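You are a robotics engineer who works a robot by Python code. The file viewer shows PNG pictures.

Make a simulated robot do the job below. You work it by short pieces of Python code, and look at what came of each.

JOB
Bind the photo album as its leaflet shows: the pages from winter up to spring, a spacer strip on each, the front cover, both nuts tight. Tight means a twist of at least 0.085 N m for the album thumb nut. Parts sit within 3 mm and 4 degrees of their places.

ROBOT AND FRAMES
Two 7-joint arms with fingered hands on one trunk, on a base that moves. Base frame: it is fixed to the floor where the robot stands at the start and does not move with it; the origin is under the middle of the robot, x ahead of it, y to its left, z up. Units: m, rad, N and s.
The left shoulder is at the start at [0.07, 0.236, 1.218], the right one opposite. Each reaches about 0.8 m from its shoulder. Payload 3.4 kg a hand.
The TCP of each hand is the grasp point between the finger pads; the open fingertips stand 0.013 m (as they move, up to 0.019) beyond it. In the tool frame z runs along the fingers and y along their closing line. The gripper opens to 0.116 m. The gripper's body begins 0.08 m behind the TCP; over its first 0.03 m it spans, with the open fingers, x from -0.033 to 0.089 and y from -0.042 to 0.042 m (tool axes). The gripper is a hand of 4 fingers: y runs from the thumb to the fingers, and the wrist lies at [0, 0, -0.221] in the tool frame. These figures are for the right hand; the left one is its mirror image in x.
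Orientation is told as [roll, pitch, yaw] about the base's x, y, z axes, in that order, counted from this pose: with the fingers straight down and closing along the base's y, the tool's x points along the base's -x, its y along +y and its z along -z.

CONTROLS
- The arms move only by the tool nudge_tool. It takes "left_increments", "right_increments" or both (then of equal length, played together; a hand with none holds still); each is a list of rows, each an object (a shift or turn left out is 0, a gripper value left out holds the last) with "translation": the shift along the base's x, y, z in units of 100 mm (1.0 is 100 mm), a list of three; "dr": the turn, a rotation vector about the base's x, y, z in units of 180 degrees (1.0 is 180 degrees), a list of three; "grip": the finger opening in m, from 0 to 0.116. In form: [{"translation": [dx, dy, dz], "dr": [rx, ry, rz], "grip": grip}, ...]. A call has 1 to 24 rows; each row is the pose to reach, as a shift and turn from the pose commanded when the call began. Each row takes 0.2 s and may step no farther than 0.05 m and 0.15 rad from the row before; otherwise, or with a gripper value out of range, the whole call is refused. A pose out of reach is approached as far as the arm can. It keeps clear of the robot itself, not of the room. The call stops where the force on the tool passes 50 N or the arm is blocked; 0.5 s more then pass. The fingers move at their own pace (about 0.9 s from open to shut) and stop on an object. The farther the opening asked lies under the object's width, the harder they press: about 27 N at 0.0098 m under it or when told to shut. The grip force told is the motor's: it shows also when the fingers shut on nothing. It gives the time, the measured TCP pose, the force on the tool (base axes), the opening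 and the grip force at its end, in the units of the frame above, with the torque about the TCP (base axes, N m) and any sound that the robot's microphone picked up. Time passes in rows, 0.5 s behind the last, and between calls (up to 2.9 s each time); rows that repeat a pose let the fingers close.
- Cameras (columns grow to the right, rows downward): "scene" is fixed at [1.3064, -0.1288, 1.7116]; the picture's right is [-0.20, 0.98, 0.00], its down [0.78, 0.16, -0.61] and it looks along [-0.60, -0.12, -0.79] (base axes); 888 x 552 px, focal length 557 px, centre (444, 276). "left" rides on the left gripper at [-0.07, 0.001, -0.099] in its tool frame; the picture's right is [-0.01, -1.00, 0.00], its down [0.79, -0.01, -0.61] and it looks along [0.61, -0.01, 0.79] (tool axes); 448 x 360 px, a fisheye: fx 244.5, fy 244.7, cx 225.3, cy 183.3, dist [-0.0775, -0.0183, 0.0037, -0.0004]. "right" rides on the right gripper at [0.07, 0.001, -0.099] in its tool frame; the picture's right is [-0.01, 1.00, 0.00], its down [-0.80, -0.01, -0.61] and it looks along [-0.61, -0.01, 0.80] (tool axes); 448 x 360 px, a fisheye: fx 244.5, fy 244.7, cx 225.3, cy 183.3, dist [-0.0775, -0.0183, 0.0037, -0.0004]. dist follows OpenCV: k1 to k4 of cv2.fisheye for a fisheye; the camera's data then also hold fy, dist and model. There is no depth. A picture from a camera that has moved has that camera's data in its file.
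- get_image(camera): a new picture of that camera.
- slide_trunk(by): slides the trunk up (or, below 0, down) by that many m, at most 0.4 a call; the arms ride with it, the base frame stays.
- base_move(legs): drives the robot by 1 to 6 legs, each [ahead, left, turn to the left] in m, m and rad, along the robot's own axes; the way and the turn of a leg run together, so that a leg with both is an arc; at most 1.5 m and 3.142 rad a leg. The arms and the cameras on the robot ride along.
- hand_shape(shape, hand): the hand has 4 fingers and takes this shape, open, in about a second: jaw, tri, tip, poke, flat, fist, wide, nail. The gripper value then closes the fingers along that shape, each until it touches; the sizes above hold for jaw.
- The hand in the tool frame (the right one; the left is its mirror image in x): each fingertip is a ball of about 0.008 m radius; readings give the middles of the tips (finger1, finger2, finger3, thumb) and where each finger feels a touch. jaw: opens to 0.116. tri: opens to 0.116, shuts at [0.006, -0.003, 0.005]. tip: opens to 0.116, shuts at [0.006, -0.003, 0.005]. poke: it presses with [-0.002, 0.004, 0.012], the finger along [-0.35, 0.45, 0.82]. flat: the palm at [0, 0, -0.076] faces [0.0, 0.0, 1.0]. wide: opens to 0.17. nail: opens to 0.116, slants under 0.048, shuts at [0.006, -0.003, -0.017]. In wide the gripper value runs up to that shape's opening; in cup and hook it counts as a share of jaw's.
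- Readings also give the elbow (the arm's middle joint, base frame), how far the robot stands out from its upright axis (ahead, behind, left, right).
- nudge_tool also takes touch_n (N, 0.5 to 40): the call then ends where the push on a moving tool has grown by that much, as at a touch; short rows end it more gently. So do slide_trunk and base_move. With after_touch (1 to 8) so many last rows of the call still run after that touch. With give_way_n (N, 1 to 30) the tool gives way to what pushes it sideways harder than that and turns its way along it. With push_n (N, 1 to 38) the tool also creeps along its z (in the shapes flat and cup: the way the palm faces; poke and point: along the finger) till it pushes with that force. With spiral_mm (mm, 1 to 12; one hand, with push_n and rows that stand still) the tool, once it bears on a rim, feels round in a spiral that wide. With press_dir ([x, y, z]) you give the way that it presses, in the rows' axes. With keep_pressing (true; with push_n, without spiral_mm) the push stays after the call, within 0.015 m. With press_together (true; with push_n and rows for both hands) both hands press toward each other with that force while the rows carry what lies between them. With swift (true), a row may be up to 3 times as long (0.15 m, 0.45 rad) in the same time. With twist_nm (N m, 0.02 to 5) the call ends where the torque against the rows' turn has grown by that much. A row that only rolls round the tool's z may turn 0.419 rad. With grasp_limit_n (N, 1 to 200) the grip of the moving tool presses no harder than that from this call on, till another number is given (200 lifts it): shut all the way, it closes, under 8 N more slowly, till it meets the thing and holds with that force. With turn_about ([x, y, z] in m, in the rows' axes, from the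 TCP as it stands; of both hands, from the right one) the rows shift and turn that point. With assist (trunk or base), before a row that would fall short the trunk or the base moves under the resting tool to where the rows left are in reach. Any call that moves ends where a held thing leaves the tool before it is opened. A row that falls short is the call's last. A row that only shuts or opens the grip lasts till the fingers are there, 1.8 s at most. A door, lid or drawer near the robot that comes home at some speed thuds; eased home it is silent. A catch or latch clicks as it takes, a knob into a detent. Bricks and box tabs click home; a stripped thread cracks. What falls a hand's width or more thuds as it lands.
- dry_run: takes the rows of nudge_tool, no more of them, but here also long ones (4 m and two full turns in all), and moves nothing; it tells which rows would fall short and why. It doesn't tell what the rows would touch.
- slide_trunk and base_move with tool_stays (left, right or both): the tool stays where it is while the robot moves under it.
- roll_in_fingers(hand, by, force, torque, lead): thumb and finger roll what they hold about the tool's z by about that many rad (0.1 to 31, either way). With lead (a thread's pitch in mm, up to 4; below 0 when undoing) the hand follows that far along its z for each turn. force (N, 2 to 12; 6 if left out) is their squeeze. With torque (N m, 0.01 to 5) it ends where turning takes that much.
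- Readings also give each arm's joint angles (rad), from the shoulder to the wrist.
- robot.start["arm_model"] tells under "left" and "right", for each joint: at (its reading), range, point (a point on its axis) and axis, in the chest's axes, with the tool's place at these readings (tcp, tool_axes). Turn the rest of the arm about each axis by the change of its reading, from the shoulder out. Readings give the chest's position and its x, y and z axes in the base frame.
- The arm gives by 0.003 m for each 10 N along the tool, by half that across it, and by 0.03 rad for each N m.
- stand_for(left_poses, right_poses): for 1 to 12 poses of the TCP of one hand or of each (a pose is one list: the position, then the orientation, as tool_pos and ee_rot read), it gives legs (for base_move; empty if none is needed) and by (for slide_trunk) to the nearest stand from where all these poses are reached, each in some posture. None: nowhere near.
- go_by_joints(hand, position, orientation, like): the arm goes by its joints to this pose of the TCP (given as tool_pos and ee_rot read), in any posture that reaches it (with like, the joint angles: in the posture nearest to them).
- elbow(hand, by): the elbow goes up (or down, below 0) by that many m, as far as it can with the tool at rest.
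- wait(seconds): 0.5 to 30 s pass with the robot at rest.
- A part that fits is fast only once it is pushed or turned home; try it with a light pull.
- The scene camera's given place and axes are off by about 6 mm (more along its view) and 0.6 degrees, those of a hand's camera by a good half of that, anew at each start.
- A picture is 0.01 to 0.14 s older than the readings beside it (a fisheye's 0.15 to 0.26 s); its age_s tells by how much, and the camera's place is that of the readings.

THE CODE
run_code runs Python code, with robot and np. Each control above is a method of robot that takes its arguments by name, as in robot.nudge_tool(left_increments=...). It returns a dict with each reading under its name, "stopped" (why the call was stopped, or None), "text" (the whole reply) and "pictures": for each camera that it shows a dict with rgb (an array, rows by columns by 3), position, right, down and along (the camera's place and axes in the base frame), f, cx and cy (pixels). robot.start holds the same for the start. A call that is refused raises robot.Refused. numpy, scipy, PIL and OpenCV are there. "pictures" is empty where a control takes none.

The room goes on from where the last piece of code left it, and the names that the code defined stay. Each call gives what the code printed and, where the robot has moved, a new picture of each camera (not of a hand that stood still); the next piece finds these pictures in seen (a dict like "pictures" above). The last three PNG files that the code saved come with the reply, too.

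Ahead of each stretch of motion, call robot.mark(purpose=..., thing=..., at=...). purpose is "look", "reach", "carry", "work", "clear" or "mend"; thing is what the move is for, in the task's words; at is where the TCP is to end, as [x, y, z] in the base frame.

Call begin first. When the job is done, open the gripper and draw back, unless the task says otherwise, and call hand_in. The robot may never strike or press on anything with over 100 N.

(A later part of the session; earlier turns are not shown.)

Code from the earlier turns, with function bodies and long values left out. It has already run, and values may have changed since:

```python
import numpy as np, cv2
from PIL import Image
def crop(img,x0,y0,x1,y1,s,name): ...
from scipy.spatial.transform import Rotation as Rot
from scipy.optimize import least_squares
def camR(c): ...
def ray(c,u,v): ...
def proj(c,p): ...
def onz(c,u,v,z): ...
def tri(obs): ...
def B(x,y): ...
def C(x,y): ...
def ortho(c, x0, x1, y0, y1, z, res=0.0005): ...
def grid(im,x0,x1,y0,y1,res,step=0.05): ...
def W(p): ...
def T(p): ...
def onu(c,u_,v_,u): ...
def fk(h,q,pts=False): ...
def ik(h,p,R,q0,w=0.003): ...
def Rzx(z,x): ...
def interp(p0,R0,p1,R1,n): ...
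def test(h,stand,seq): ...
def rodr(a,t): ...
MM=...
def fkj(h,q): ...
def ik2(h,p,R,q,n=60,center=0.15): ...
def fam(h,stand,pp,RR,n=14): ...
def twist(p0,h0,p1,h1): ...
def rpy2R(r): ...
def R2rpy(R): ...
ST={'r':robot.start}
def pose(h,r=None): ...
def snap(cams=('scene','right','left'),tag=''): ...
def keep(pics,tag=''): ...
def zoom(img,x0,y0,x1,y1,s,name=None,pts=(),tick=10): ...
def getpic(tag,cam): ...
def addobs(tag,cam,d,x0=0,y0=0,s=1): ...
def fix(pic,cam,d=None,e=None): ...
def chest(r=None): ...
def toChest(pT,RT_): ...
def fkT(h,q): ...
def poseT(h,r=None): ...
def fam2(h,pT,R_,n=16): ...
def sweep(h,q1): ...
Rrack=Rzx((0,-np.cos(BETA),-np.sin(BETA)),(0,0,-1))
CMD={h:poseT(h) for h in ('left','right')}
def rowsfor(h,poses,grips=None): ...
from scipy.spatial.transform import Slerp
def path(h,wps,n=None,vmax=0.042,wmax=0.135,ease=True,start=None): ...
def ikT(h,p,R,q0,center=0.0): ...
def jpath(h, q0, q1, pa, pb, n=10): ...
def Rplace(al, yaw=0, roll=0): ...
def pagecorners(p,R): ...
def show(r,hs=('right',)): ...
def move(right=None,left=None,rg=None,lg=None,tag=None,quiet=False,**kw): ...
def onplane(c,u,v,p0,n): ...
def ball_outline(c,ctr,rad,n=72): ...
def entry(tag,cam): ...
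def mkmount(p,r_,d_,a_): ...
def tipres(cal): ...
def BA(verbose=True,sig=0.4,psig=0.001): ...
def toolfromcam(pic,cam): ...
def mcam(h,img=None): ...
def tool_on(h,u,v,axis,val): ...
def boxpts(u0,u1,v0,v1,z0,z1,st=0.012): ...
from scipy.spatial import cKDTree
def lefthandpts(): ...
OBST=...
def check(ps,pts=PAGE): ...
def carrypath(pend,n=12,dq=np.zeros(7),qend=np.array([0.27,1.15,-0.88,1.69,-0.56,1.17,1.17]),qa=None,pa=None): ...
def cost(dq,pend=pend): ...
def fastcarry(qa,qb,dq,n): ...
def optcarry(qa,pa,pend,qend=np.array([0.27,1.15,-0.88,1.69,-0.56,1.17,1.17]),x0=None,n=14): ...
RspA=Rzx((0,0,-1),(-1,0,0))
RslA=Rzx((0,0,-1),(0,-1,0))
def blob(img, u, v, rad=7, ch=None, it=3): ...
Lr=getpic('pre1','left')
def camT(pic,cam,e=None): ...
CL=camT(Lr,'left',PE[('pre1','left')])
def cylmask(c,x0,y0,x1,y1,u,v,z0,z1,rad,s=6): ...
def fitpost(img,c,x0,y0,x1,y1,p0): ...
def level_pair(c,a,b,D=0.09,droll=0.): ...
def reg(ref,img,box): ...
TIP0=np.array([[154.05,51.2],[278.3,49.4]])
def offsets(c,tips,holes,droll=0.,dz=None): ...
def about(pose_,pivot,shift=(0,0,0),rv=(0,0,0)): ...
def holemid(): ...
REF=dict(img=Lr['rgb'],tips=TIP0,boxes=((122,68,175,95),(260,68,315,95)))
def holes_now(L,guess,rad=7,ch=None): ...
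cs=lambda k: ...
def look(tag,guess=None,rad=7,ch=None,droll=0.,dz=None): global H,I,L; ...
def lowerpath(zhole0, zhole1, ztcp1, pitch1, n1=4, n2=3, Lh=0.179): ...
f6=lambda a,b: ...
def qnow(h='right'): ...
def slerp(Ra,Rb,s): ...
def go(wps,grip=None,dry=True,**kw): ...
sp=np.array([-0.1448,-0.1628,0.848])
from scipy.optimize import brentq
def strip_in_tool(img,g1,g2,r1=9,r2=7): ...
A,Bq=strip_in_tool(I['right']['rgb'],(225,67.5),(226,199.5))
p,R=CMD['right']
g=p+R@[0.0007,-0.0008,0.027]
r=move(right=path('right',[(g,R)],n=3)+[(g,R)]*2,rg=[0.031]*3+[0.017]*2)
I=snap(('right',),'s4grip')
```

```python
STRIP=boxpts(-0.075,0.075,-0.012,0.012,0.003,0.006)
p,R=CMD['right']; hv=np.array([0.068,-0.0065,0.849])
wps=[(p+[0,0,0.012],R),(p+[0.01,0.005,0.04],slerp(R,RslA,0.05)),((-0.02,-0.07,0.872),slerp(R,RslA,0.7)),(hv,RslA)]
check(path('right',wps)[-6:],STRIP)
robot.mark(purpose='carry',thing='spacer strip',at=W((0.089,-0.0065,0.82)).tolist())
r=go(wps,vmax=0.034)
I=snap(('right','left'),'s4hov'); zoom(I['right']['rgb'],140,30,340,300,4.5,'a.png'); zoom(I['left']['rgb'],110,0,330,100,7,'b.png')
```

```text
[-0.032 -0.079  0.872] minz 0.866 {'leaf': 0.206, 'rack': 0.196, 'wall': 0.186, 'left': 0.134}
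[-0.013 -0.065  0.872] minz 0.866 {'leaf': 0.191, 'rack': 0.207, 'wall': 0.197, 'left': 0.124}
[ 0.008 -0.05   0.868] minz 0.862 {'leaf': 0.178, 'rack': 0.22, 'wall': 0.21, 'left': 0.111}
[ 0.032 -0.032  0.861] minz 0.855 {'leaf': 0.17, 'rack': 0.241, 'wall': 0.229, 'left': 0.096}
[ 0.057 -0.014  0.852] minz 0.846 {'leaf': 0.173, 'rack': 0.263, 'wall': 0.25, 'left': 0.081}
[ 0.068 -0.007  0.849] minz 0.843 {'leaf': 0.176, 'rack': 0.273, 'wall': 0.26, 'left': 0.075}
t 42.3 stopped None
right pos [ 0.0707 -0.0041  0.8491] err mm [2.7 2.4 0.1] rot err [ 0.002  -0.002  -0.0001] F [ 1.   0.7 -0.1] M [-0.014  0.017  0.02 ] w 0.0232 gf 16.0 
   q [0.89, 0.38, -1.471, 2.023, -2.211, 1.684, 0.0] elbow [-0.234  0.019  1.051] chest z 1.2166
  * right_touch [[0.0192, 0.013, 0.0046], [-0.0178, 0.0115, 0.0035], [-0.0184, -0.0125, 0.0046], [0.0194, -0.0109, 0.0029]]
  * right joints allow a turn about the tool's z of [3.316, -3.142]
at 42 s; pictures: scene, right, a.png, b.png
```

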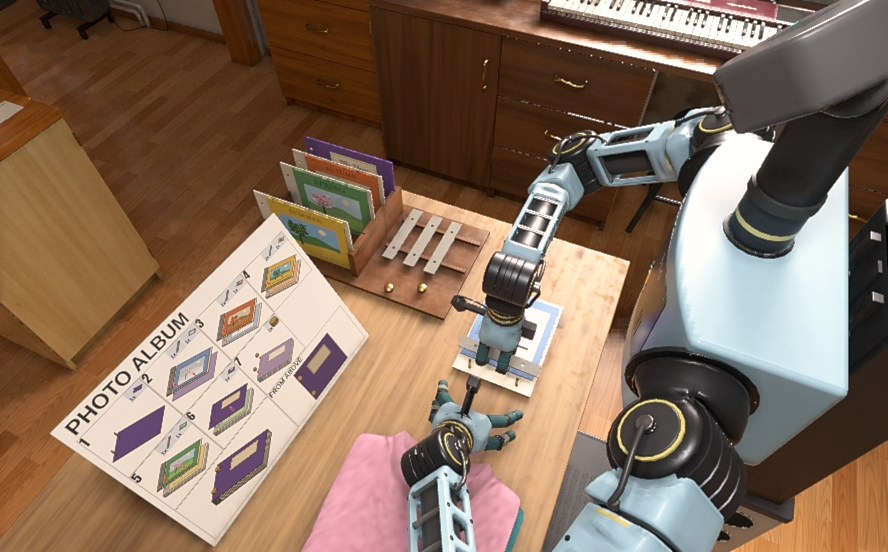

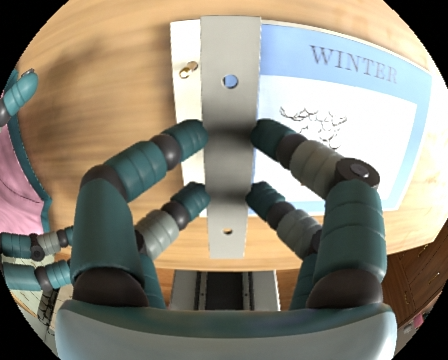

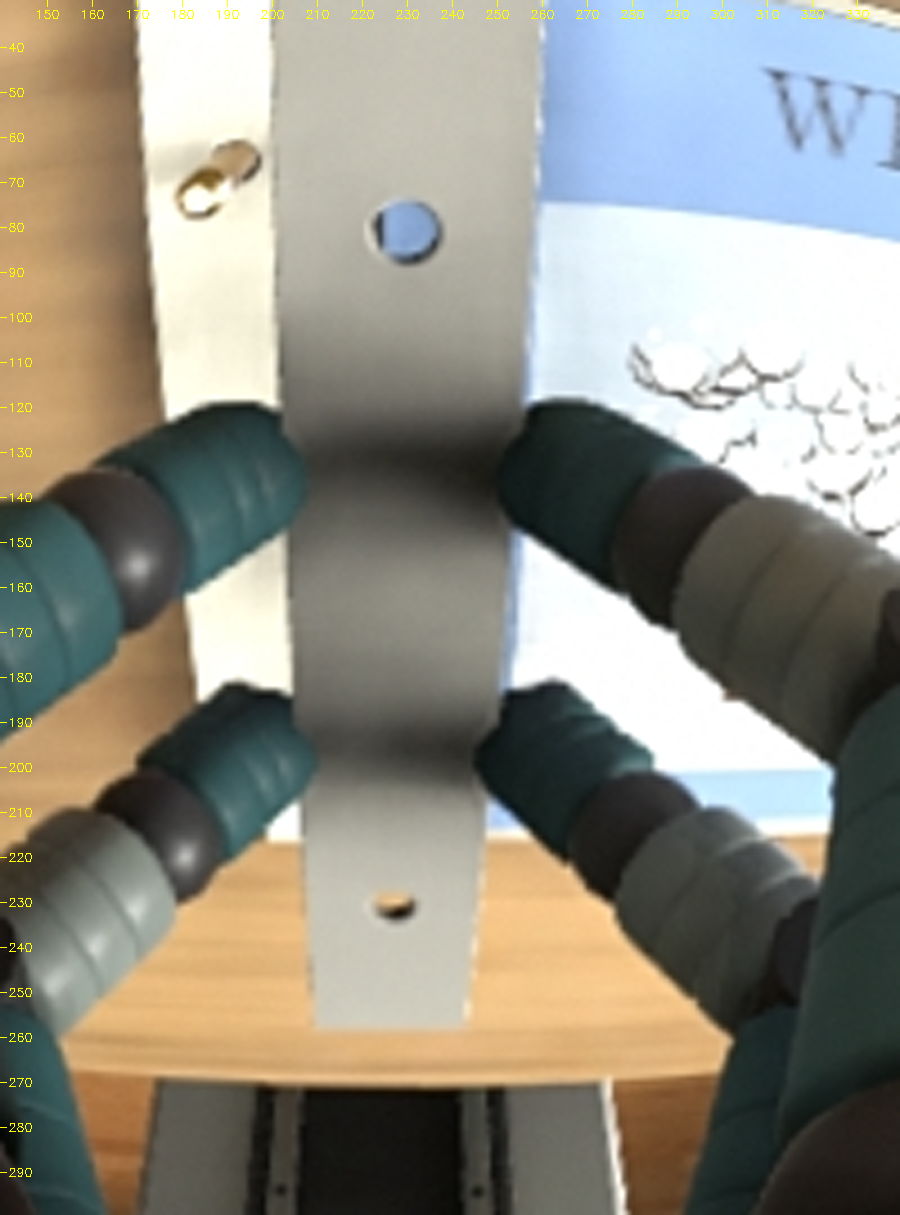

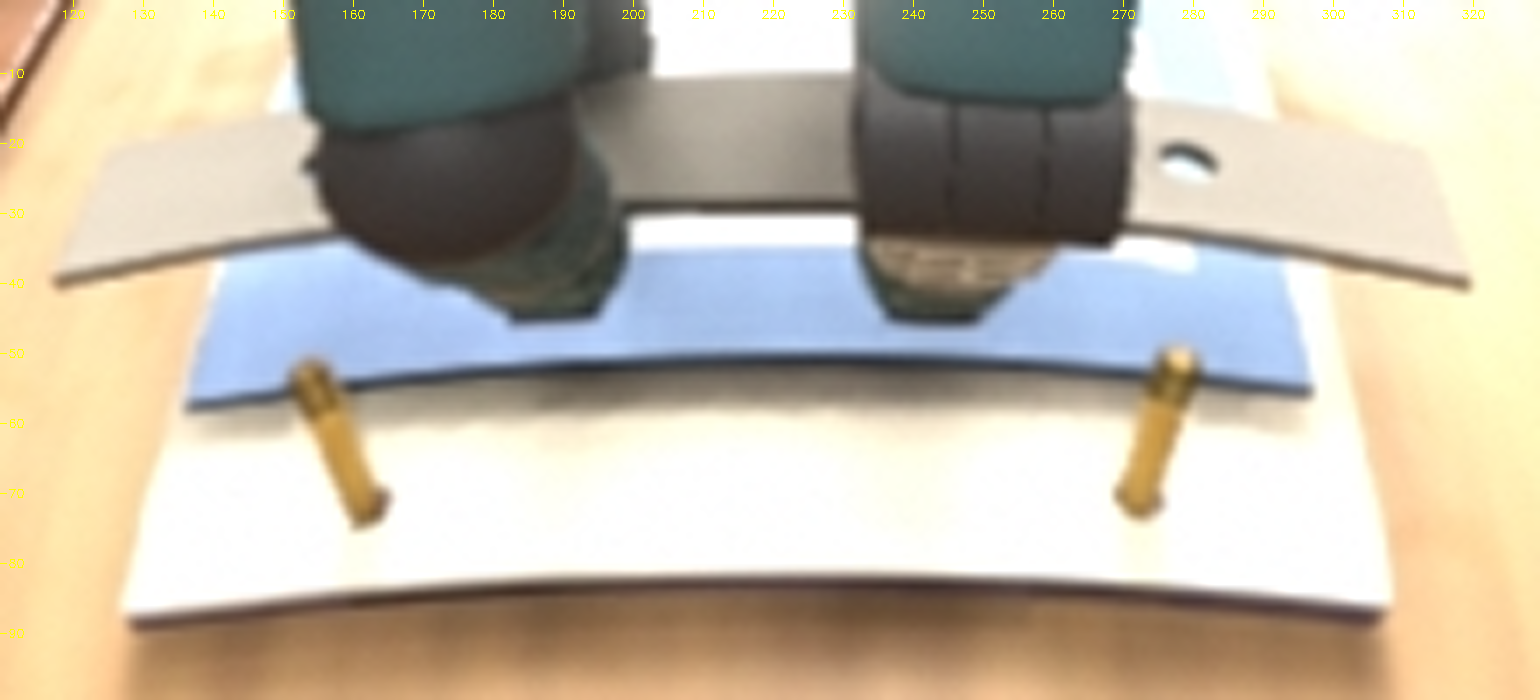

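```python
def tool_pair(a,b,D=0.09):
    z=brentq(lambda z:np.linalg.norm(tool_on('right',*a,2,z)-tool_on('right',*b,2,z))-D,-0.03,0.12)
    return tool_on('right',*a,2,z),tool_on('right',*b,2,z)
A,Bq=tool_pair((229.5,80.8),(227.0,230.8)); print('holes in tool',A,Bq)
REF1=dict(img=getpic('rel1','left')['rgb']); L=I['left']
print(reg(Lr['rgb'],L['rgb'],(122,80,175,95)),reg(Lr['rgb'],L['rgb'],(260,78,315,95)))
tips=np.array([[153.7,52.3],[277.9,50.4]]); sh=(tips-TIP0).mean(0); print(sh)
t1,t2=level_pair(CL,*TIP0)
a,b=level_pair(CL,np.array([117.0,39.2])-sh,np.array([319.9,39.5])-sh,0.15); print('corners',a,b,(a+b)/2-(t1+t2)/2,'yaw',-np.arctan2((b-a)[0],(b-a)[1])+np.arctan2((t2-t1)[0],(t2-t1)[1]))
print('hole2',onz(CL,*(np.array([279.2,22.8])-sh),a[2])-t2)
dzs=a[2]-t1[2]
tp=tool_on('right',183.7,73.5,2,A[2]+dzs); print('post1 tip in tool',tp,'minus hole',tp-A, 'base',tool_on('right',192.3,65,2,A[2]+dzs+0.028))
e1,e2=tool_on('right',170.5,22,2,A[2]+dzs+0.028),tool_on('right',183.3,183,2,A[2]+dzs+0.028); print('page edge',e1,e2,np.arctan2((e1-e2)[1],(e1-e2)[0]),np.arctan2((A-Bq)[1],(A-Bq)[0]))
print(toolfromcam(I['right'],'right'))
```

```text
holes in tool [0.0452 0.0011 0.0019] [-0.0448 -0.      0.0019]
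[-0.5037  1.459 ] [-0.0522  1.0646]
[-0.375  1.05 ]
corners [ 0.079  -0.0794  0.845 ] [0.0814 0.0706 0.845 ] [-0.0093  0.0009  0.013 ] yaw -0.021909402009820996
hole2 [-0.0198  0.0012  0.013 ]
post1 tip in tool [ 0.0467 -0.0202  0.015 ] minus hole [ 0.0015 -0.0213  0.013 ] base [ 0.0465 -0.0199  0.043 ]
page edge [ 0.0758 -0.0319  0.043 ] [-0.039  -0.0322  0.043 ] 0.0024263168608420847 0.012334061570108091
(array([ 0.0718, -0.0054,  0.8469]), array([[ 0.0001, -1.    ,  0.0032],
       [-1.    , -0.0001,  0.0031],
       [-0.0031, -0.0032, -1.    ]]))
at 42 s; pictures: none, as the robot has not moved
```

```python
def slook(tag):
    global I,L
    I=snap(('right','left'),tag); L=I['left']
    a=zoom(L['rgb'],105,15,335,100,6); b=np.hstack([zoom(I['right']['rgb'],213,y0,246,y0+33,20,tick=2) for y0 in(63,214)])
    cv_=np.zeros((a.shape[0]+b.shape[0],1380,3),np.uint8); cv_[:a.shape[0]]=a; cv_[a.shape[0]:,:b.shape[1]]=b; Image.fromarray(cv_).save('a.png')
p,R=CMD['right']; t=about((p,R),p,(0.021,-0.0012,-0.008),(0,0,0.016))
r=move(right=[(p+(t[0]-p)*np.array(s),slerp(R,t[1],s[0])) for s in((0.5,0.5,0.2),(0.9,0.9,0.55),(1,1,0.85),(1,1,1))])
slook('s4b')
```

```text
t 43.5 stopped None
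right pos [ 0.0901 -0.0054  0.8422] err mm [1.1 2.3 1.2] rot err [0.006  0.0011 0.0029] F [ 0.6  0.9 -0.3] M [ 0.022 -0.005  0.01 ] w 0.0232 gf 16.0 
   q [0.876, 0.302, -1.477, 1.941, -2.232, 1.684, -0.019] elbow [-0.213  0.017  1.044] chest z 1.2182
  * right_touch [[0.0185, 0.0125, 0.0035], [-0.0189, 0.0122, 0.0032], [-0.0189, -0.0117, 0.0043], [0.0192, -0.0117, 0.0029]]
  * right joints allow a turn about the tool's z of [3.491, -3.142]
at 44 s; pictures: scene, right, a.png
```

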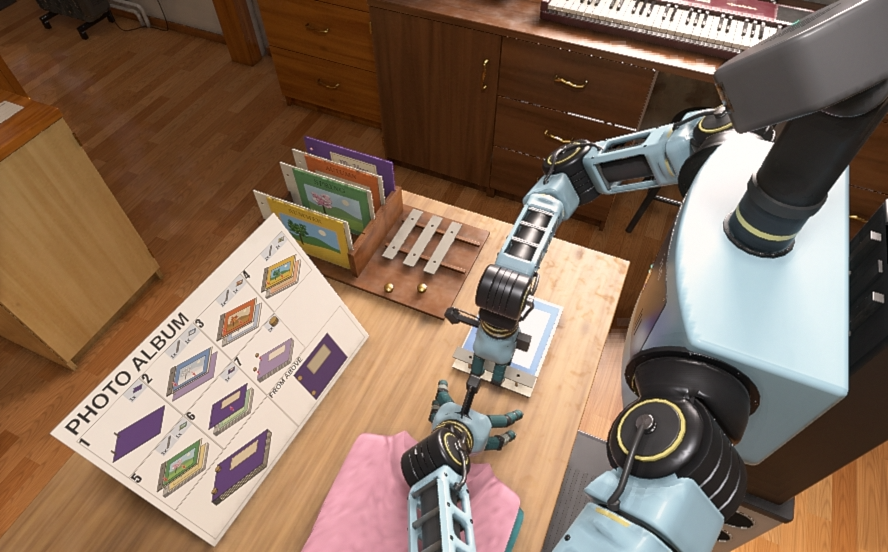

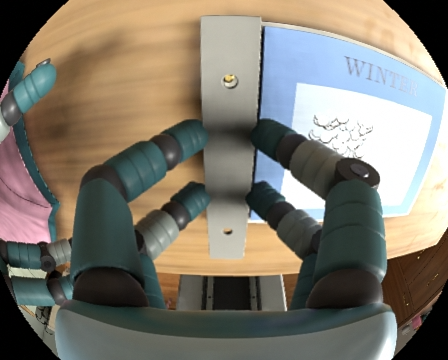

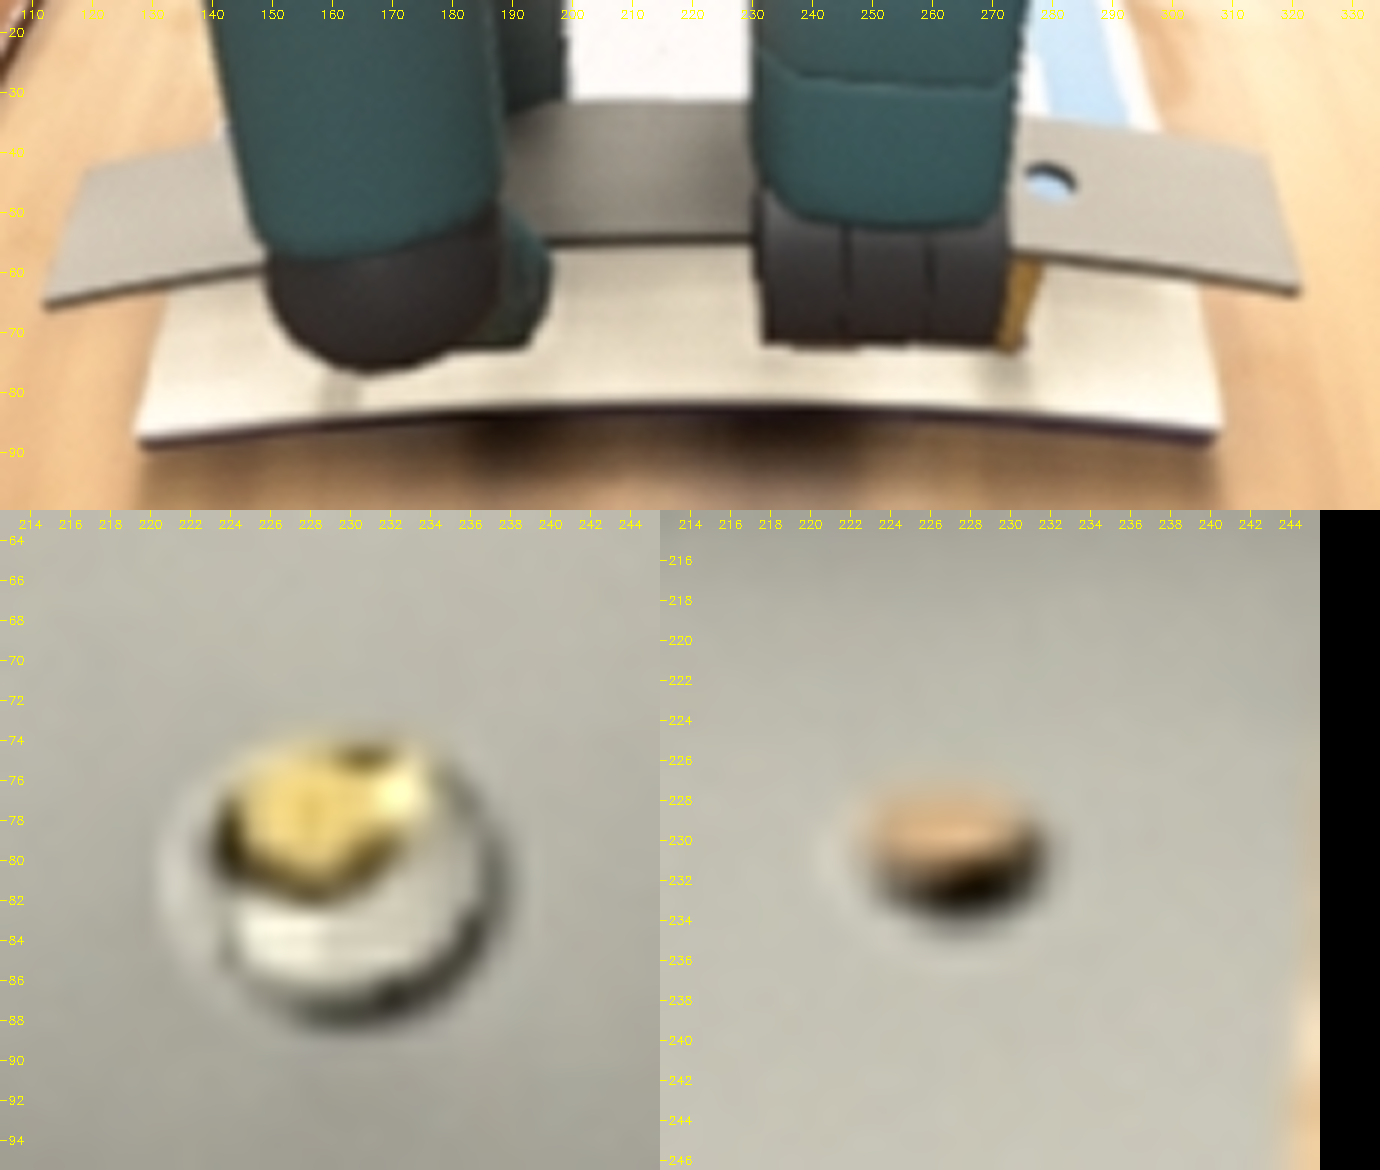

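```python
def shiftL(L,ref=None):
    s=np.array([reg((ref or Lr)['rgb'],L['rgb'],b) for b in((118,84,150,97),(290,83,318,96))]); return s
s_=shiftL(L,getpic('s4hov','left')); print(s_); sh2=sh+s_.mean(0)
def stripoff(c1,c2,h2,sh):
    t1,t2=level_pair(CL,*REF['tips'])
    a,b=level_pair(CL,np.array(c1)-sh,np.array(c2)-sh,0.15); yaw=-np.arctan2((b-a)[0],(b-a)[1])+np.arctan2((t2-t1)[0],(t2-t1)[1])
    print('by corners mid',(((a+b)/2-(t1+t2)/2-[0.012,0,0])*1e3).round(2),'yaw %.4f'%yaw)
    if h2 is not None: print('hole2-tip2',((onz(CL,*(np.array(h2)-sh),a[2])-t2)*1e3).round(2))
    return a[2]-t1[2]
dzs=stripoff((111.7,65.1),(321.5,62.7),(279.7,45.2),sh2)
A,Bq=tool_pair((229.6,81.1),(227.0,230.8))
def nearoff(uv,dzs): 
    d=A-tool_on('right',*uv,2,A[2]+dzs); print('hole1-tip1 (table axes)',((CMD['right'][1]@d)*1e3).round(2))
nearoff((227.8,77.4),dzs)
```

```text
[[-0.1348 -0.0382]
 [-0.0367 -0.0224]]
by corners mid [-0.92  0.13  6.27] yaw -0.0020
hole2-tip2 [-0.33  0.26  6.27]
hole1-tip1 (table axes) [-0.73  0.32  6.27]
at 44 s; pictures: none, as the robot has not moved
```

```python
def truecmd(r,ps,h='right'):
    # after an early stop the commanded pose is unknown: take it from the readings less the usual offset
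    if r['stopped']:
        p,R=poseT(h,r); CMD[h]=(p-np.array([0.0016,0.0018,0.0005]),CMD[h][1])
p,R=CMD['right']; b=p+[0.0006,-0.0002,0]
ps=[(b-[0,0,z],R) for z in(0.001,0.0025,0.0037,0.005,0.0062,0.0075,0.011,0.015,0.018)]
r=move(right=ps,touch_n=2.5); truecmd(r,ps)
slook('s4c')
```

```text
t 45.8 stopped stopped in row 9 (right hand): the force on the tool changed by as much as was asked; the commanded pose now lies on the row's line, as far along as the tool got
right pos [ 0.0905 -0.005   0.8309] err mm [0.9 2.9 7.9] rot err [ 0.006  -0.0009  0.0019] F [0.7 0.4 0.2] M [ 0.009 -0.039 -0.01 ] w 0.0232 gf 16.3 
   q [0.866, 0.305, -1.492, 1.922, -2.246, 1.658, -0.028] elbow [-0.214  0.017  1.045] chest z 1.2181
  * right_touch [[0.0187, 0.0116, 0.0044], [-0.0177, 0.0125, 0.0036], [-0.0189, -0.0122, 0.0037], [0.0193, -0.012, 0.0028]]
  * right joints allow a turn about the tool's z of [3.491, -3.142]
  * stopped in row 9 (right hand) the force on the tool changed by as much as was asked; the commanded pose now lies on the row's line, as far along as the tool got
at 46 s; pictures: scene, right, a.png
```

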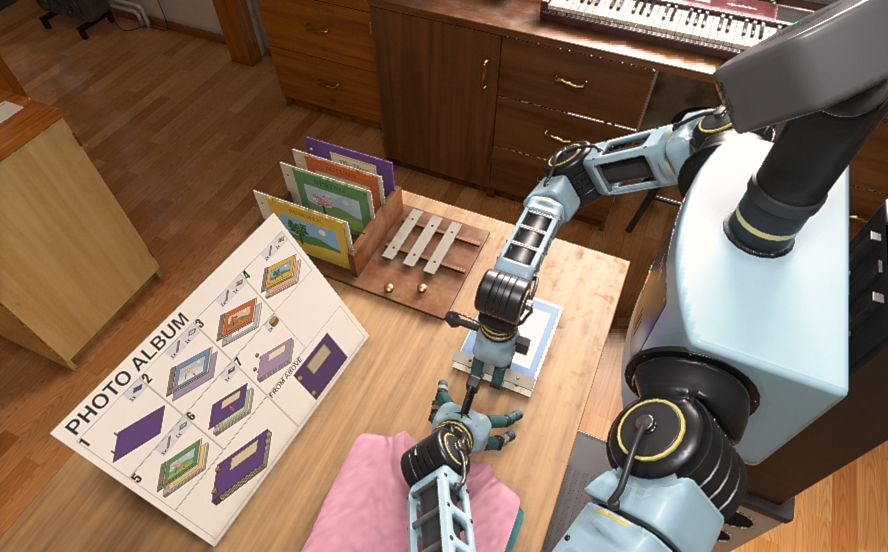

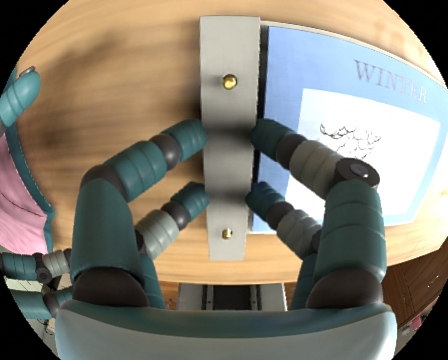

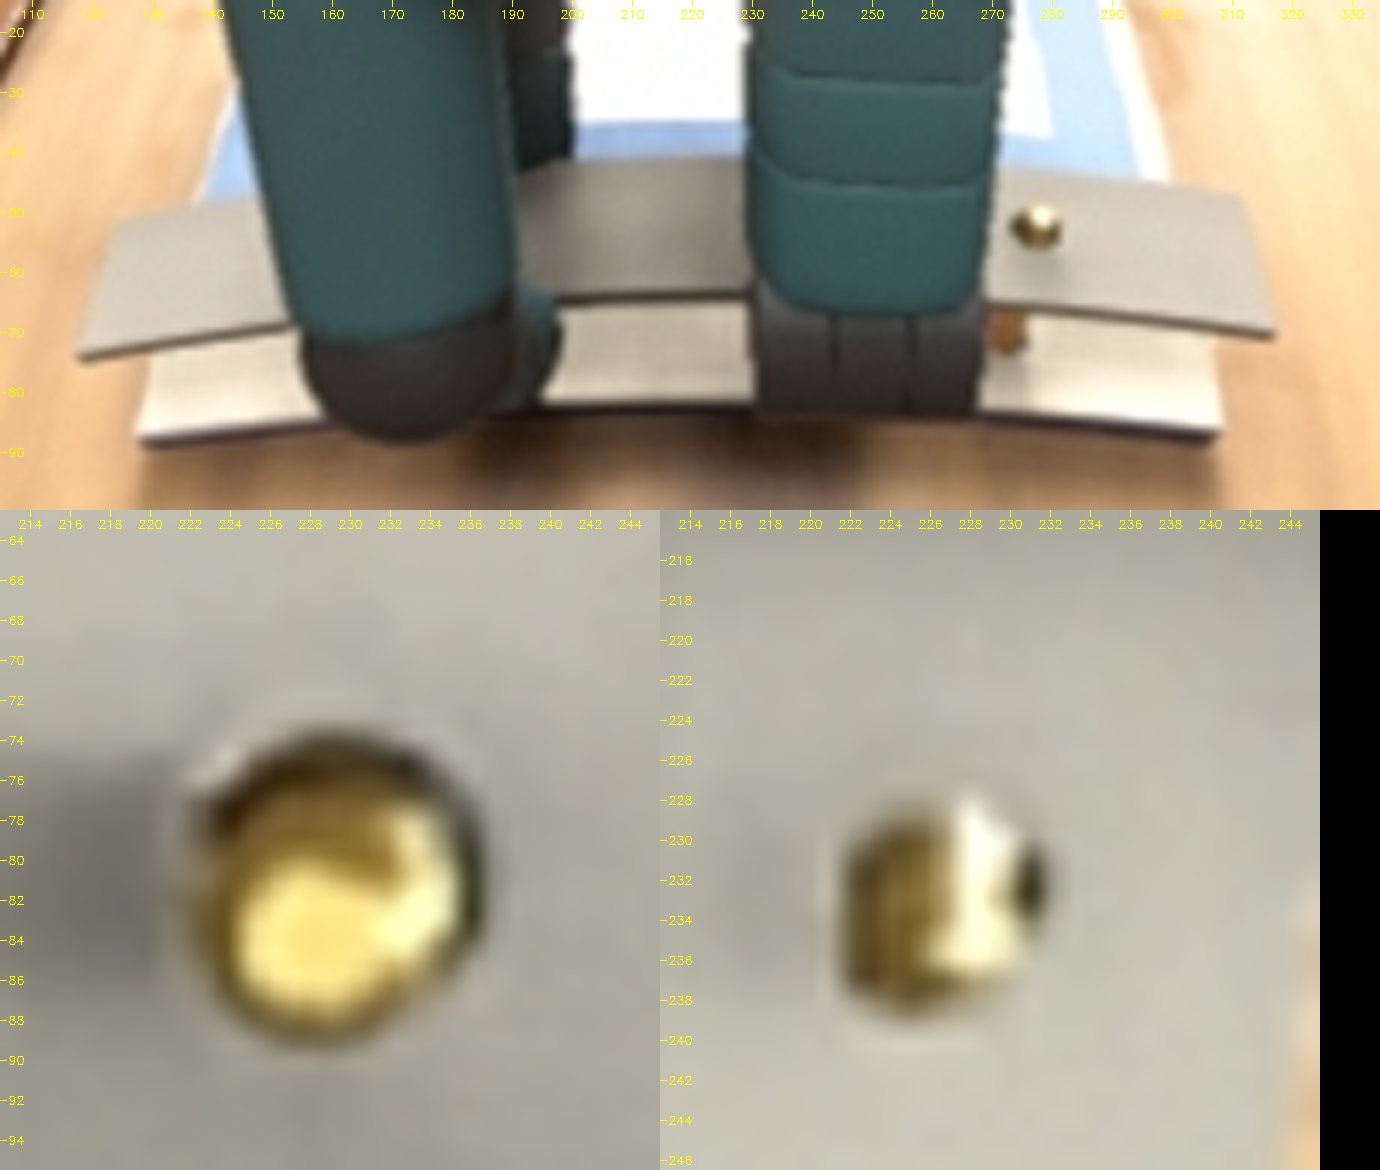

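```python
def truecmd(r,ps,h='right'):
    if r['stopped']:
        p,R=poseT(h,r); c=CMD[h][0].copy(); c[2]=p[2]-0.0005; CMD[h]=(c,CMD[h][1])
CMD['right']=(np.r_[b[:2],0.8303],R)
p=CMD['right'][0]
ps=[(p-[0,0,z],R) for z in(0.003,0.0065,0.0095)]
r=move(right=ps,touch_n=4); truecmd(r,ps)
p=CMD['right'][0]
robot.mark(purpose='clear',thing='spacer strip',at=W(p+[-0.005,0,0.04]).tolist())
r=move(right=[(p,R),(p+[0,0,0.004],R),(p+[0,0,0.02],R),(p+[-0.005,0,0.04],R)],rg=[0.032]*4)
slook('s4d')
```

```text
t 46.8 stopped None
right pos [ 0.0915 -0.0063  0.8226] err mm [1.9 1.6 1.8] rot err [ 0.005  -0.0009  0.0029] F [-1.  -0.6  0.3] M [ 0.012 -0.008 -0.03 ] w 0.0232 gf 16.5 
   q [0.857, 0.3, -1.506, 1.901, -2.264, 1.635, -0.035] elbow [-0.213  0.021  1.042] chest z 1.2182
  * right_touch [[0.0185, 0.0113, 0.0035], [-0.0177, 0.0124, 0.0041], [-0.0194, -0.0126, 0.0042], [0.0191, -0.0121, 0.0032]]
  * right joints allow a turn about the tool's z of [3.491, -3.142]
t 48.8 stopped None
right pos [ 0.0855 -0.0065  0.8628] err mm [0.9 1.4 2. ] rot err [ 0.005  -0.0019 -0.0001] F [ 0.2 -0.2  0.4] M [0.025 0.026 0.   ] w 0.0312 gf 0.0 
   q [0.906, 0.318, -1.449, 1.993, -2.189, 1.723, -0.002] elbow [-0.216  0.016  1.054] chest z 1.2182
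  * right joints allow a turn about the tool's z of [3.316, -3.142]
at 49 s; pictures: scene, right, a.png
```

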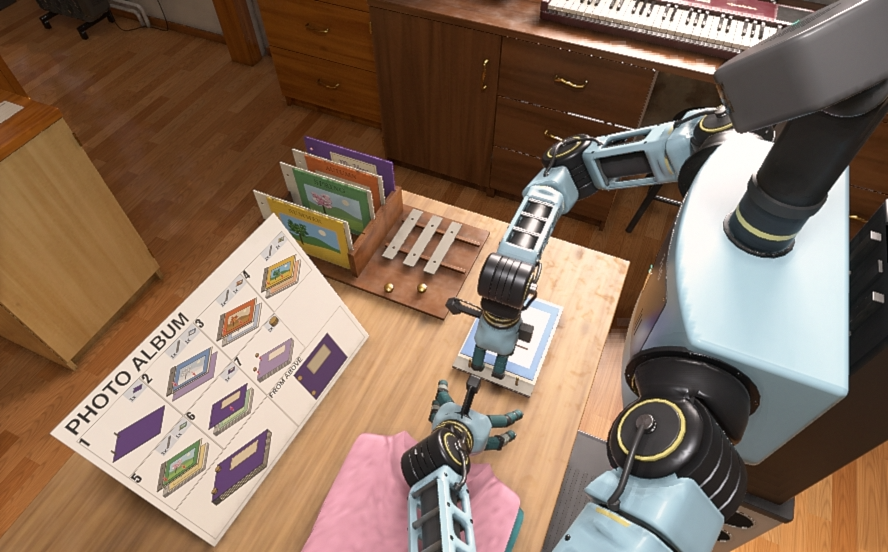

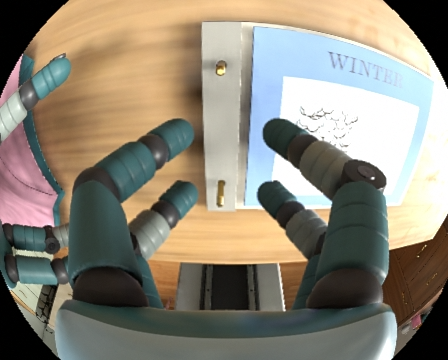

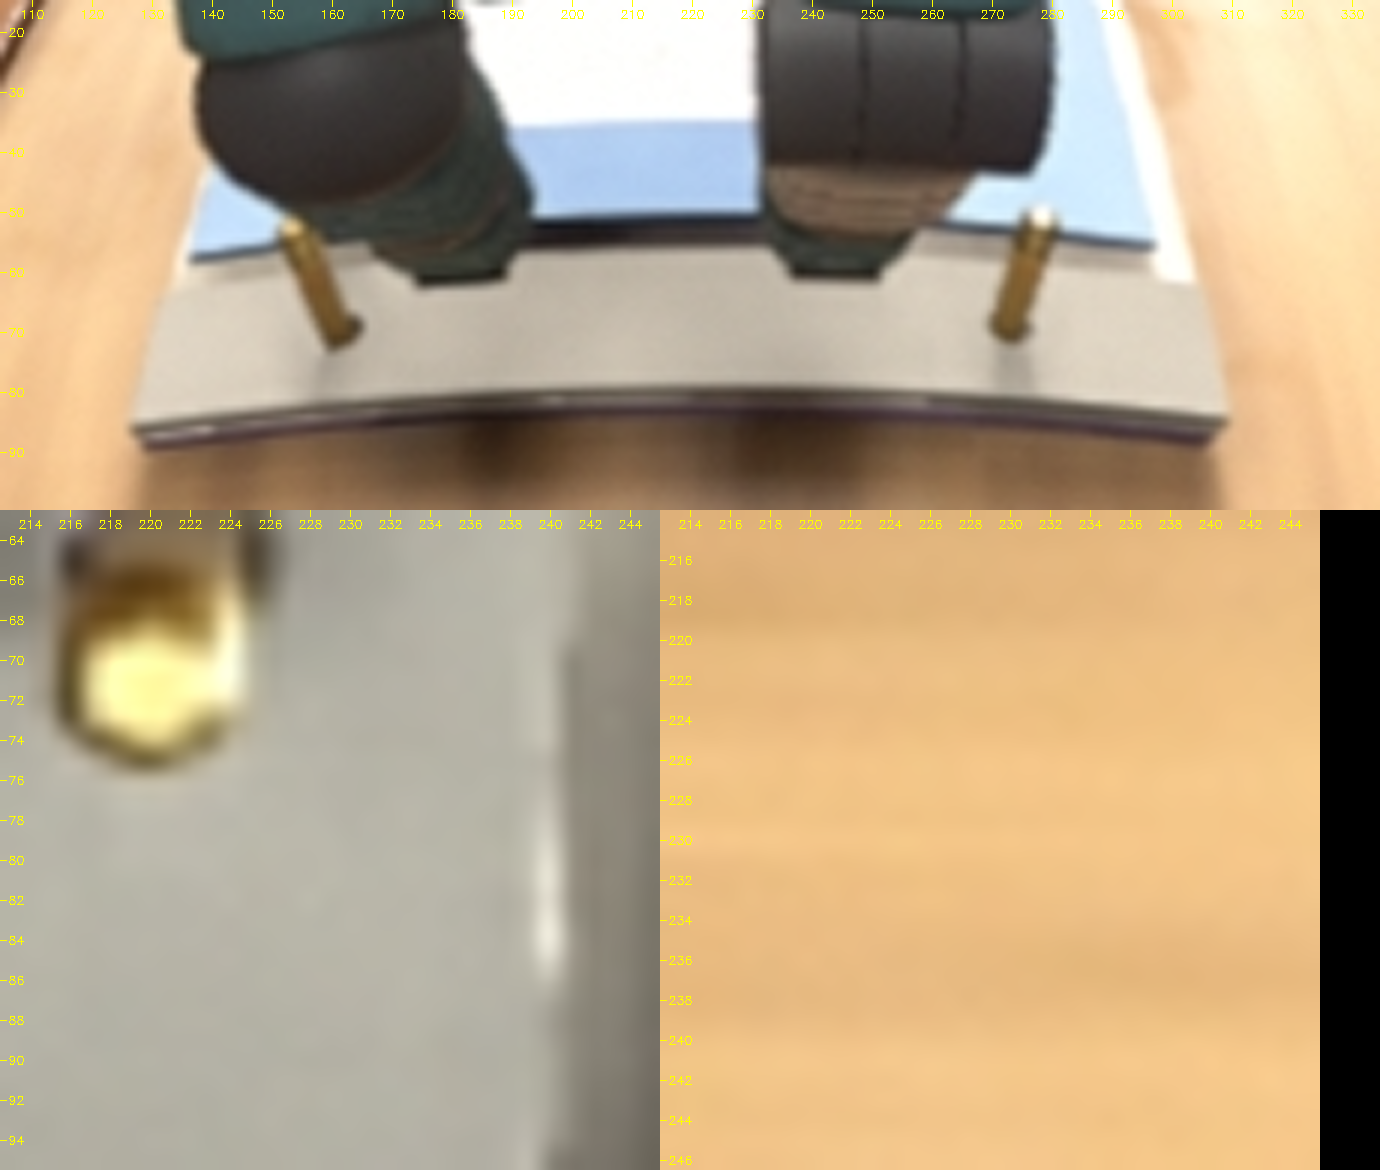

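```python
HAND=np.vstack([boxpts(-0.03,0.03,-0.035,0.035,-0.01,0.013,0.02),boxpts(-0.03,0.03,-0.058,0.058,-0.06,-0.02,0.025),boxpts(-0.033,0.033,-0.045,0.045,-0.17,-0.08,0.03),boxpts(0.05,0.09,-0.015,0.015,-0.125,-0.085,0.03),boxpts(-0.05,0.05,-0.05,0.05,-0.26,-0.19,0.05)])
OBST['album']=cKDTree(np.vstack([boxpts(-0.108,0.102,-0.08,0.07,0.826,0.826),boxpts(0.088,0.092,-0.052,0.042,0.833,0.833)]))
def optpath(pend,qend,pts,margins,n=14,zmin=0.83,qa=None,pa=None):
    qa=qnow() if qa is None else qa; pa=pa or CMD['right']
    qb,e=ikT('right',*pend,qend); A=fkT('right',qa); dpa,dRa=pa[0]-A[0],Rot.from_matrix(pa[1]@A[1].T).as_rotvec(); print('qb',qb.round(2),e)
    fixw=lambda w:[(p+dpa*(1-i/n),Rot.from_rotvec(dRa*(1-i/n)).as_matrix()@R) for i,(p,R) in enumerate(w)]
    ends={k:[OBST[k].query(p+pts@R.T)[0].min() for p,R in(pa,pend)] for k in margins}; rg=MM['right']['rg']
    def res(dq):
        w=fixw(fastcarry(qa,qb,dq,n)); r=[]
        for i,(p,R) in list(enumerate(w))[1:-1]:
            X=p+pts@R.T
            for k,m in margins.items(): r.append(100*max(0,min(m,ends[k][0]+0.008*i,ends[k][1]+0.008*(n-i))-OBST[k].query(X)[0].min()))
            r.append(100*max(0,zmin-X[:,2].min()))
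            q=qa+(qb-qa)*i/n+dq[:7]*np.sin(np.pi*i/n)+dq[7:]*np.sin(2*np.pi*i/n); r+=list(10*np.maximum(0,0.2-np.minimum(q-rg[:,0],rg[:,1]-q)))
        Pp=np.array([p for p,_ in w]); r+=list(20*np.diff(Pp,axis=0).ravel())
        RR=Rot.from_matrix(np.array([R for _,R in w])); r+=list(3*(RR[1:]*RR[:-1].inv()).as_rotvec().ravel())
        return np.r_[r,0.9*dq]
    s=least_squares(res,np.zeros(14),max_nfev=25); return fixw(fastcarry(qa,qb,s.x,n))[1:]
QR=np.array([0.53,0.69,-1.2,1.83,-0.75,-1.03,0.09])
pre=(np.array([-0.152,-0.305,0.921]),Rrack)
w=optpath(pre,QR,HAND,dict(left=0.05,rack=0.04,wall=0.04,leaf=0.06,album=0.035),zmin=0.84); check(w,HAND)
ps=path('right',w,wmax=0.142); print(len(ps))
print(robot.dry_run(right_increments=rowsfor('right',w+[(np.array([-0.152,-0.3625,0.914]),Rrack),(np.array([-0.152,-0.3625,1.05]),Rrack)]))['text'])
```

```text
qb [ 0.52  0.88 -1.14  1.76 -0.78 -0.84  0.27] 1.8007068686538954e-16
[0.113 0.01  0.857] minz 0.835 {'leaf': 0.205, 'rack': 0.266, 'wall': 0.264, 'left': 0.005, 'album': 0.009}
[0.14  0.023 0.862] minz 0.832 {'leaf': 0.205, 'rack': 0.271, 'wall': 0.268, 'left': 0.002, 'album': 0.01}
[0.165 0.026 0.874] minz 0.837 {'leaf': 0.203, 'rack': 0.275, 'wall': 0.268, 'left': 0.003, 'album': 0.023}
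[0.186 0.019 0.891] minz 0.849 {'leaf': 0.198, 'rack': 0.26, 'wall': 0.263, 'left': 0.003, 'album': 0.041}
[ 0.199 -0.002  0.91 ] minz 0.864 {'leaf': 0.188, 'rack': 0.238, 'wall': 0.251, 'left': 0.003, 'album': 0.061}
[ 0.204 -0.033  0.928] minz 0.881 {'leaf': 0.174, 'rack': 0.224, 'wall': 0.235, 'left': 0.003, 'album': 0.066}
[ 0.197 -0.074  0.943] minz 0.890 {'leaf': 0.156, 'rack': 0.211, 'wall': 0.216, 'left': 0.006, 'album': 0.069}
[ 0.178 -0.121  0.955] minz 0.888 {'leaf': 0.14, 'rack': 0.2, 'wall': 0.196, 'left': 0.02, 'album': 0.077}
[ 0.147 -0.17   0.961] minz 0.885 {'leaf': 0.104, 'rack': 0.16, 'wall': 0.168, 'left': 0.056, 'album': 0.082}
[ 0.103 -0.216  0.962] minz 0.880 {'leaf': 0.067, 'rack': 0.109, 'wall': 0.119, 'left': 0.104, 'album': 0.086}
[ 0.049 -0.255  0.958] minz 0.873 {'leaf': 0.069, 'rack': 0.066, 'wall': 0.078, 'left': 0.149, 'album': 0.088}
[-0.013 -0.284  0.949] minz 0.865 {'leaf': 0.088, 'rack': 0.033, 'wall': 0.051, 'left': 0.196, 'album': 0.084}
[-0.081 -0.301  0.936] minz 0.855 {'leaf': 0.14, 'rack': 0.022, 'wall': 0.033, 'left': 0.236, 'album': 0.081}
[-0.152 -0.305  0.921] minz 0.844 {'leaf': 0.198, 'rack': 0.023, 'wall': 0.025, 'left': 0.258, 'album': 0.078}
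25
right hand would fall short: row 14, 15, 16 (row 14: joint 3, 5 at its end (1 is at the shoulder); short by 0.009 m and 0.593 rad; another posture of the arm reaches the last pose; with assist the robot looks for a place from which the rows are in reach)
right fingertips at the last pose, as now bent (base frame): [[0.53, -0.441, 1.031], [0.529, -0.446, 1.069], [0.482, -0.436, 1.069], [0.483, -0.431, 1.031]]
at 49 s; pictures: scene
```

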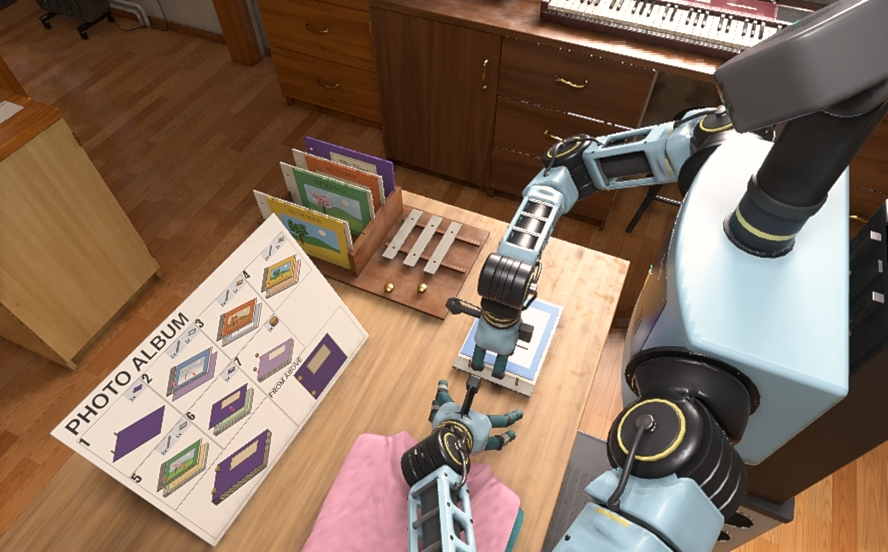

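```python
def optpath(pend,qend,pts,margins,n=14,zmin=0.83,qa=None,pa=None,x0=None,wq=0.9):
    qa=qnow() if qa is None else qa; pa=pa or CMD['right']
    qb,e=ikT('right',*pend,qend); A=fkT('right',qa); dpa,dRa=pa[0]-A[0],Rot.from_matrix(pa[1]@A[1].T).as_rotvec(); print('qb',qb.round(2),round(e,5))
    fixw=lambda w:[(p+dpa*(1-i/n),Rot.from_rotvec(dRa*(1-i/n)).as_matrix()@R) for i,(p,R) in enumerate(w)]
    ends={k:[OBST[k].query(p+pts@R.T)[0].min() for p,R in(pa,pend)] for k in margins}; rg=MM['right']['rg']
    Q=lambda dq,i:qa+(qb-qa)*i/n+dq[:7]*np.sin(np.pi*i/n)+dq[7:]*np.sin(2*np.pi*i/n)
    def res(dq):
        w=fixw(fastcarry(qa,qb,dq,n)); r=[]
        for i,(p,R) in list(enumerate(w))[1:-1]:
            X=p+pts@R.T
            for k,m in margins.items(): r.append(100*max(0,min(m,ends[k][0]+0.008*i,ends[k][1]+0.008*(n-i))-OBST[k].query(X)[0].min()))
            r.append(100*max(0,zmin-X[:,2].min())); r.append(60*max(0,p[0]-max(pa[0][0],pend[0][0])+0.006*min(i,n-i)))
            q=Q(dq,i); r+=list(10*np.maximum(0,0.2-np.minimum(q-rg[:,0],rg[:,1]-q)))
        Pp=np.array([p for p,_ in w]); r+=list(20*np.diff(Pp,axis=0).ravel())
        RR=Rot.from_matrix(np.array([R for _,R in w])); r+=list(3*(RR[1:]*RR[:-1].inv()).as_rotvec().ravel())
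        qs=np.array([Q(dq,i) for i in range(n+1)]); r+=list(2.0*wq*np.diff(qs,axis=0).ravel())
        return np.r_[r,0.3*dq]
    s=least_squares(res,np.zeros(14) if x0 is None else x0,max_nfev=30); ST['Q']=np.array([Q(s.x,i) for i in range(n+1)]); ST['dq']=s.x
    return fixw(fastcarry(qa,qb,s.x,n))[1:]
def simq(ps,q=None,center=0.0):
    q=qnow() if q is None else q; pa=CMD['right']; out=[]
    for p,R in ps:
        for a,b in interp(*pa,p,R,3):
            aa,bb=toChest(a,b); q,e,_=ik2('right',aa,bb,q,n=10,center=center)
        pa=(p,R); out.append(np.r_[q,e])
    return np.array(out)
w=optpath(pre,QR,HAND,dict(left=0.05,rack=0.04,wall=0.04,leaf=0.06,album=0.035),zmin=0.84,x0=np.r_[0,0.6,0.3,0.2,0,0.3,0,np.zeros(7)]); check(w,HAND); print(ST['Q'].round(2))
ps=path('right',w,wmax=0.146,vmax=0.046); print(len(ps)); print(simq(ps).round(2)[::2])
if len(ps)<=24: print(robot.dry_run(right_increments=rowsfor('right',ps))['text'])
print(robot.dry_run(right_increments=rowsfor('right',w+[(np.array([-0.152,-0.3625,0.914]),Rrack),(np.array([-0.152,-0.3625,1.05]),Rrack)]))['text'])
```

```text
qb [ 0.52  0.88 -1.14  1.76 -0.78 -0.84  0.27] 0.0
[ 0.072 -0.033  0.868] minz 0.849 {'leaf': 0.186, 'rack': 0.226, 'wall': 0.225, 'left': 0.037, 'album': 0.024}
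[ 0.059 -0.059  0.88 ] minz 0.856 {'leaf': 0.171, 'rack': 0.196, 'wall': 0.2, 'left': 0.051, 'album': 0.03}
[ 0.045 -0.083  0.892] minz 0.862 {'leaf': 0.157, 'rack': 0.174, 'wall': 0.183, 'left': 0.068, 'album': 0.039}
[ 0.032 -0.105  0.901] minz 0.867 {'leaf': 0.147, 'rack': 0.161, 'wall': 0.171, 'left': 0.09, 'album': 0.048}
[ 0.018 -0.125  0.907] minz 0.868 {'leaf': 0.143, 'rack': 0.154, 'wall': 0.161, 'left': 0.117, 'album': 0.058}
[ 0.003 -0.144  0.908] minz 0.865 {'leaf': 0.144, 'rack': 0.142, 'wall': 0.146, 'left': 0.136, 'album': 0.06}
[-0.015 -0.163  0.906] minz 0.861 {'leaf': 0.15, 'rack': 0.127, 'wall': 0.127, 'left': 0.15, 'album': 0.061}
[-0.034 -0.183  0.904] minz 0.857 {'leaf': 0.154, 'rack': 0.114, 'wall': 0.109, 'left': 0.169, 'album': 0.067}
[-0.055 -0.204  0.902] minz 0.856 {'leaf': 0.164, 'rack': 0.099, 'wall': 0.091, 'left': 0.194, 'album': 0.069}
[-0.077 -0.227  0.904] minz 0.849 {'leaf': 0.163, 'rack': 0.082, 'wall': 0.073, 'left': 0.215, 'album': 0.08}
[-0.098 -0.25   0.909] minz 0.842 {'leaf': 0.169, 'rack': 0.065, 'wall': 0.057, 'left': 0.241, 'album': 0.083}
[-0.118 -0.273  0.916] minz 0.840 {'leaf': 0.181, 'rack': 0.046, 'wall': 0.043, 'left': 0.266, 'album': 0.075}
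[-0.136 -0.292  0.921] minz 0.842 {'leaf': 0.19, 'rack': 0.031, 'wall': 0.033, 'left': 0.282, 'album': 0.067}
[-0.152 -0.305  0.921] minz 0.844 {'leaf': 0.198, 'rack': 0.023, 'wall': 0.025, 'left': 0.258, 'album': 0.078}
[[ 0.91  0.32 -1.45  1.99 -2.19  1.72 -0.  ]
 [ 0.91  0.45 -1.37  2.01 -2.1   1.58  0.03]
 [ 0.91  0.59 -1.3   2.02 -2.01  1.44  0.05]
 [ 0.89  0.71 -1.24  2.03 -1.92  1.28  0.08]
 [ 0.86  0.83 -1.2   2.03 -1.84  1.11  0.11]
 [ 0.82  0.93 -1.18  2.02 -1.76  0.92  0.13]
 [ 0.77  1.02 -1.17  2.01 -1.68  0.71  0.15]
 [ 0.71  1.08 -1.18  1.98 -1.59  0.5   0.17]
 [ 0.65  1.12 -1.19  1.95 -1.5   0.28  0.19]
 [ 0.6   1.14 -1.2   1.92 -1.41  0.07  0.21]
 [ 0.56  1.12 -1.2   1.89 -1.3  -0.13  0.22]
 [ 0.53  1.09 -1.2   1.85 -1.18 -0.32  0.24]
 [ 0.52  1.03 -1.19  1.82 -1.05 -0.5   0.25]
 [ 0.52  0.96 -1.17  1.79 -0.92 -0.67  0.26]
 [ 0.52  0.88 -1.14  1.76 -0.78 -0.84  0.27]]
23
[[ 0.89  0.38 -1.4   2.   -2.17  1.67 -0.01  0.  ]
 [ 0.83  0.55 -1.23  2.02 -2.07  1.51  0.01  0.  ]
 [ 0.75  0.7  -1.08  2.02 -1.97  1.34  0.03  0.  ]
 [ 0.64  0.82 -0.95  2.02 -1.87  1.14  0.07  0.  ]
 [ 0.5   0.91 -0.84  2.   -1.78  0.91  0.1   0.  ]
 [ 0.36  0.96 -0.76  1.97 -1.7   0.67  0.14  0.  ]
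 [ 0.22  0.98 -0.69  1.93 -1.64  0.43  0.19  0.  ]
 [ 0.12  0.95 -0.63  1.89 -1.68  0.21  0.34  0.  ]
 [-0.05  0.73 -0.39  1.86 -2.02  0.18  0.64  0.  ]
 [-0.13  0.38 -0.16  1.82 -2.26  0.24  0.75  0.  ]
 [-0.1   0.02  0.03  1.79 -2.49  0.29  0.82  0.  ]
 [-0.06 -0.24  0.16  1.76 -2.66  0.31  0.86  0.  ]]
right hand would fall short: row 23 (row 23: joint 3, 5 at its end (1 is at the shoulder); short by 0.003 m and 0.628 rad; another posture of the arm reaches the last pose; with assist the robot looks for a place from which the rows are in reach)
right fingertips at the last pose, as now bent (base frame): [[0.543, -0.385, 0.902], [0.541, -0.39, 0.94], [0.495, -0.38, 0.94], [0.496, -0.375, 0.902]]
right hand would fall short: row 14, 15, 16 (row 14: joint 3, 5 at its end (1 is at the shoulder); short by 0.004 m and 0.611 rad; another posture of the arm reaches the last pose; with assist the robot looks for a place from which the rows are in reach)
right fingertips at the last pose, as now bent (base frame): [[0.53, -0.441, 1.031], [0.529, -0.446, 1.069], [0.482, -0.436, 1.069], [0.483, -0.431, 1.031]]
at 49 s; pictures: scene
```

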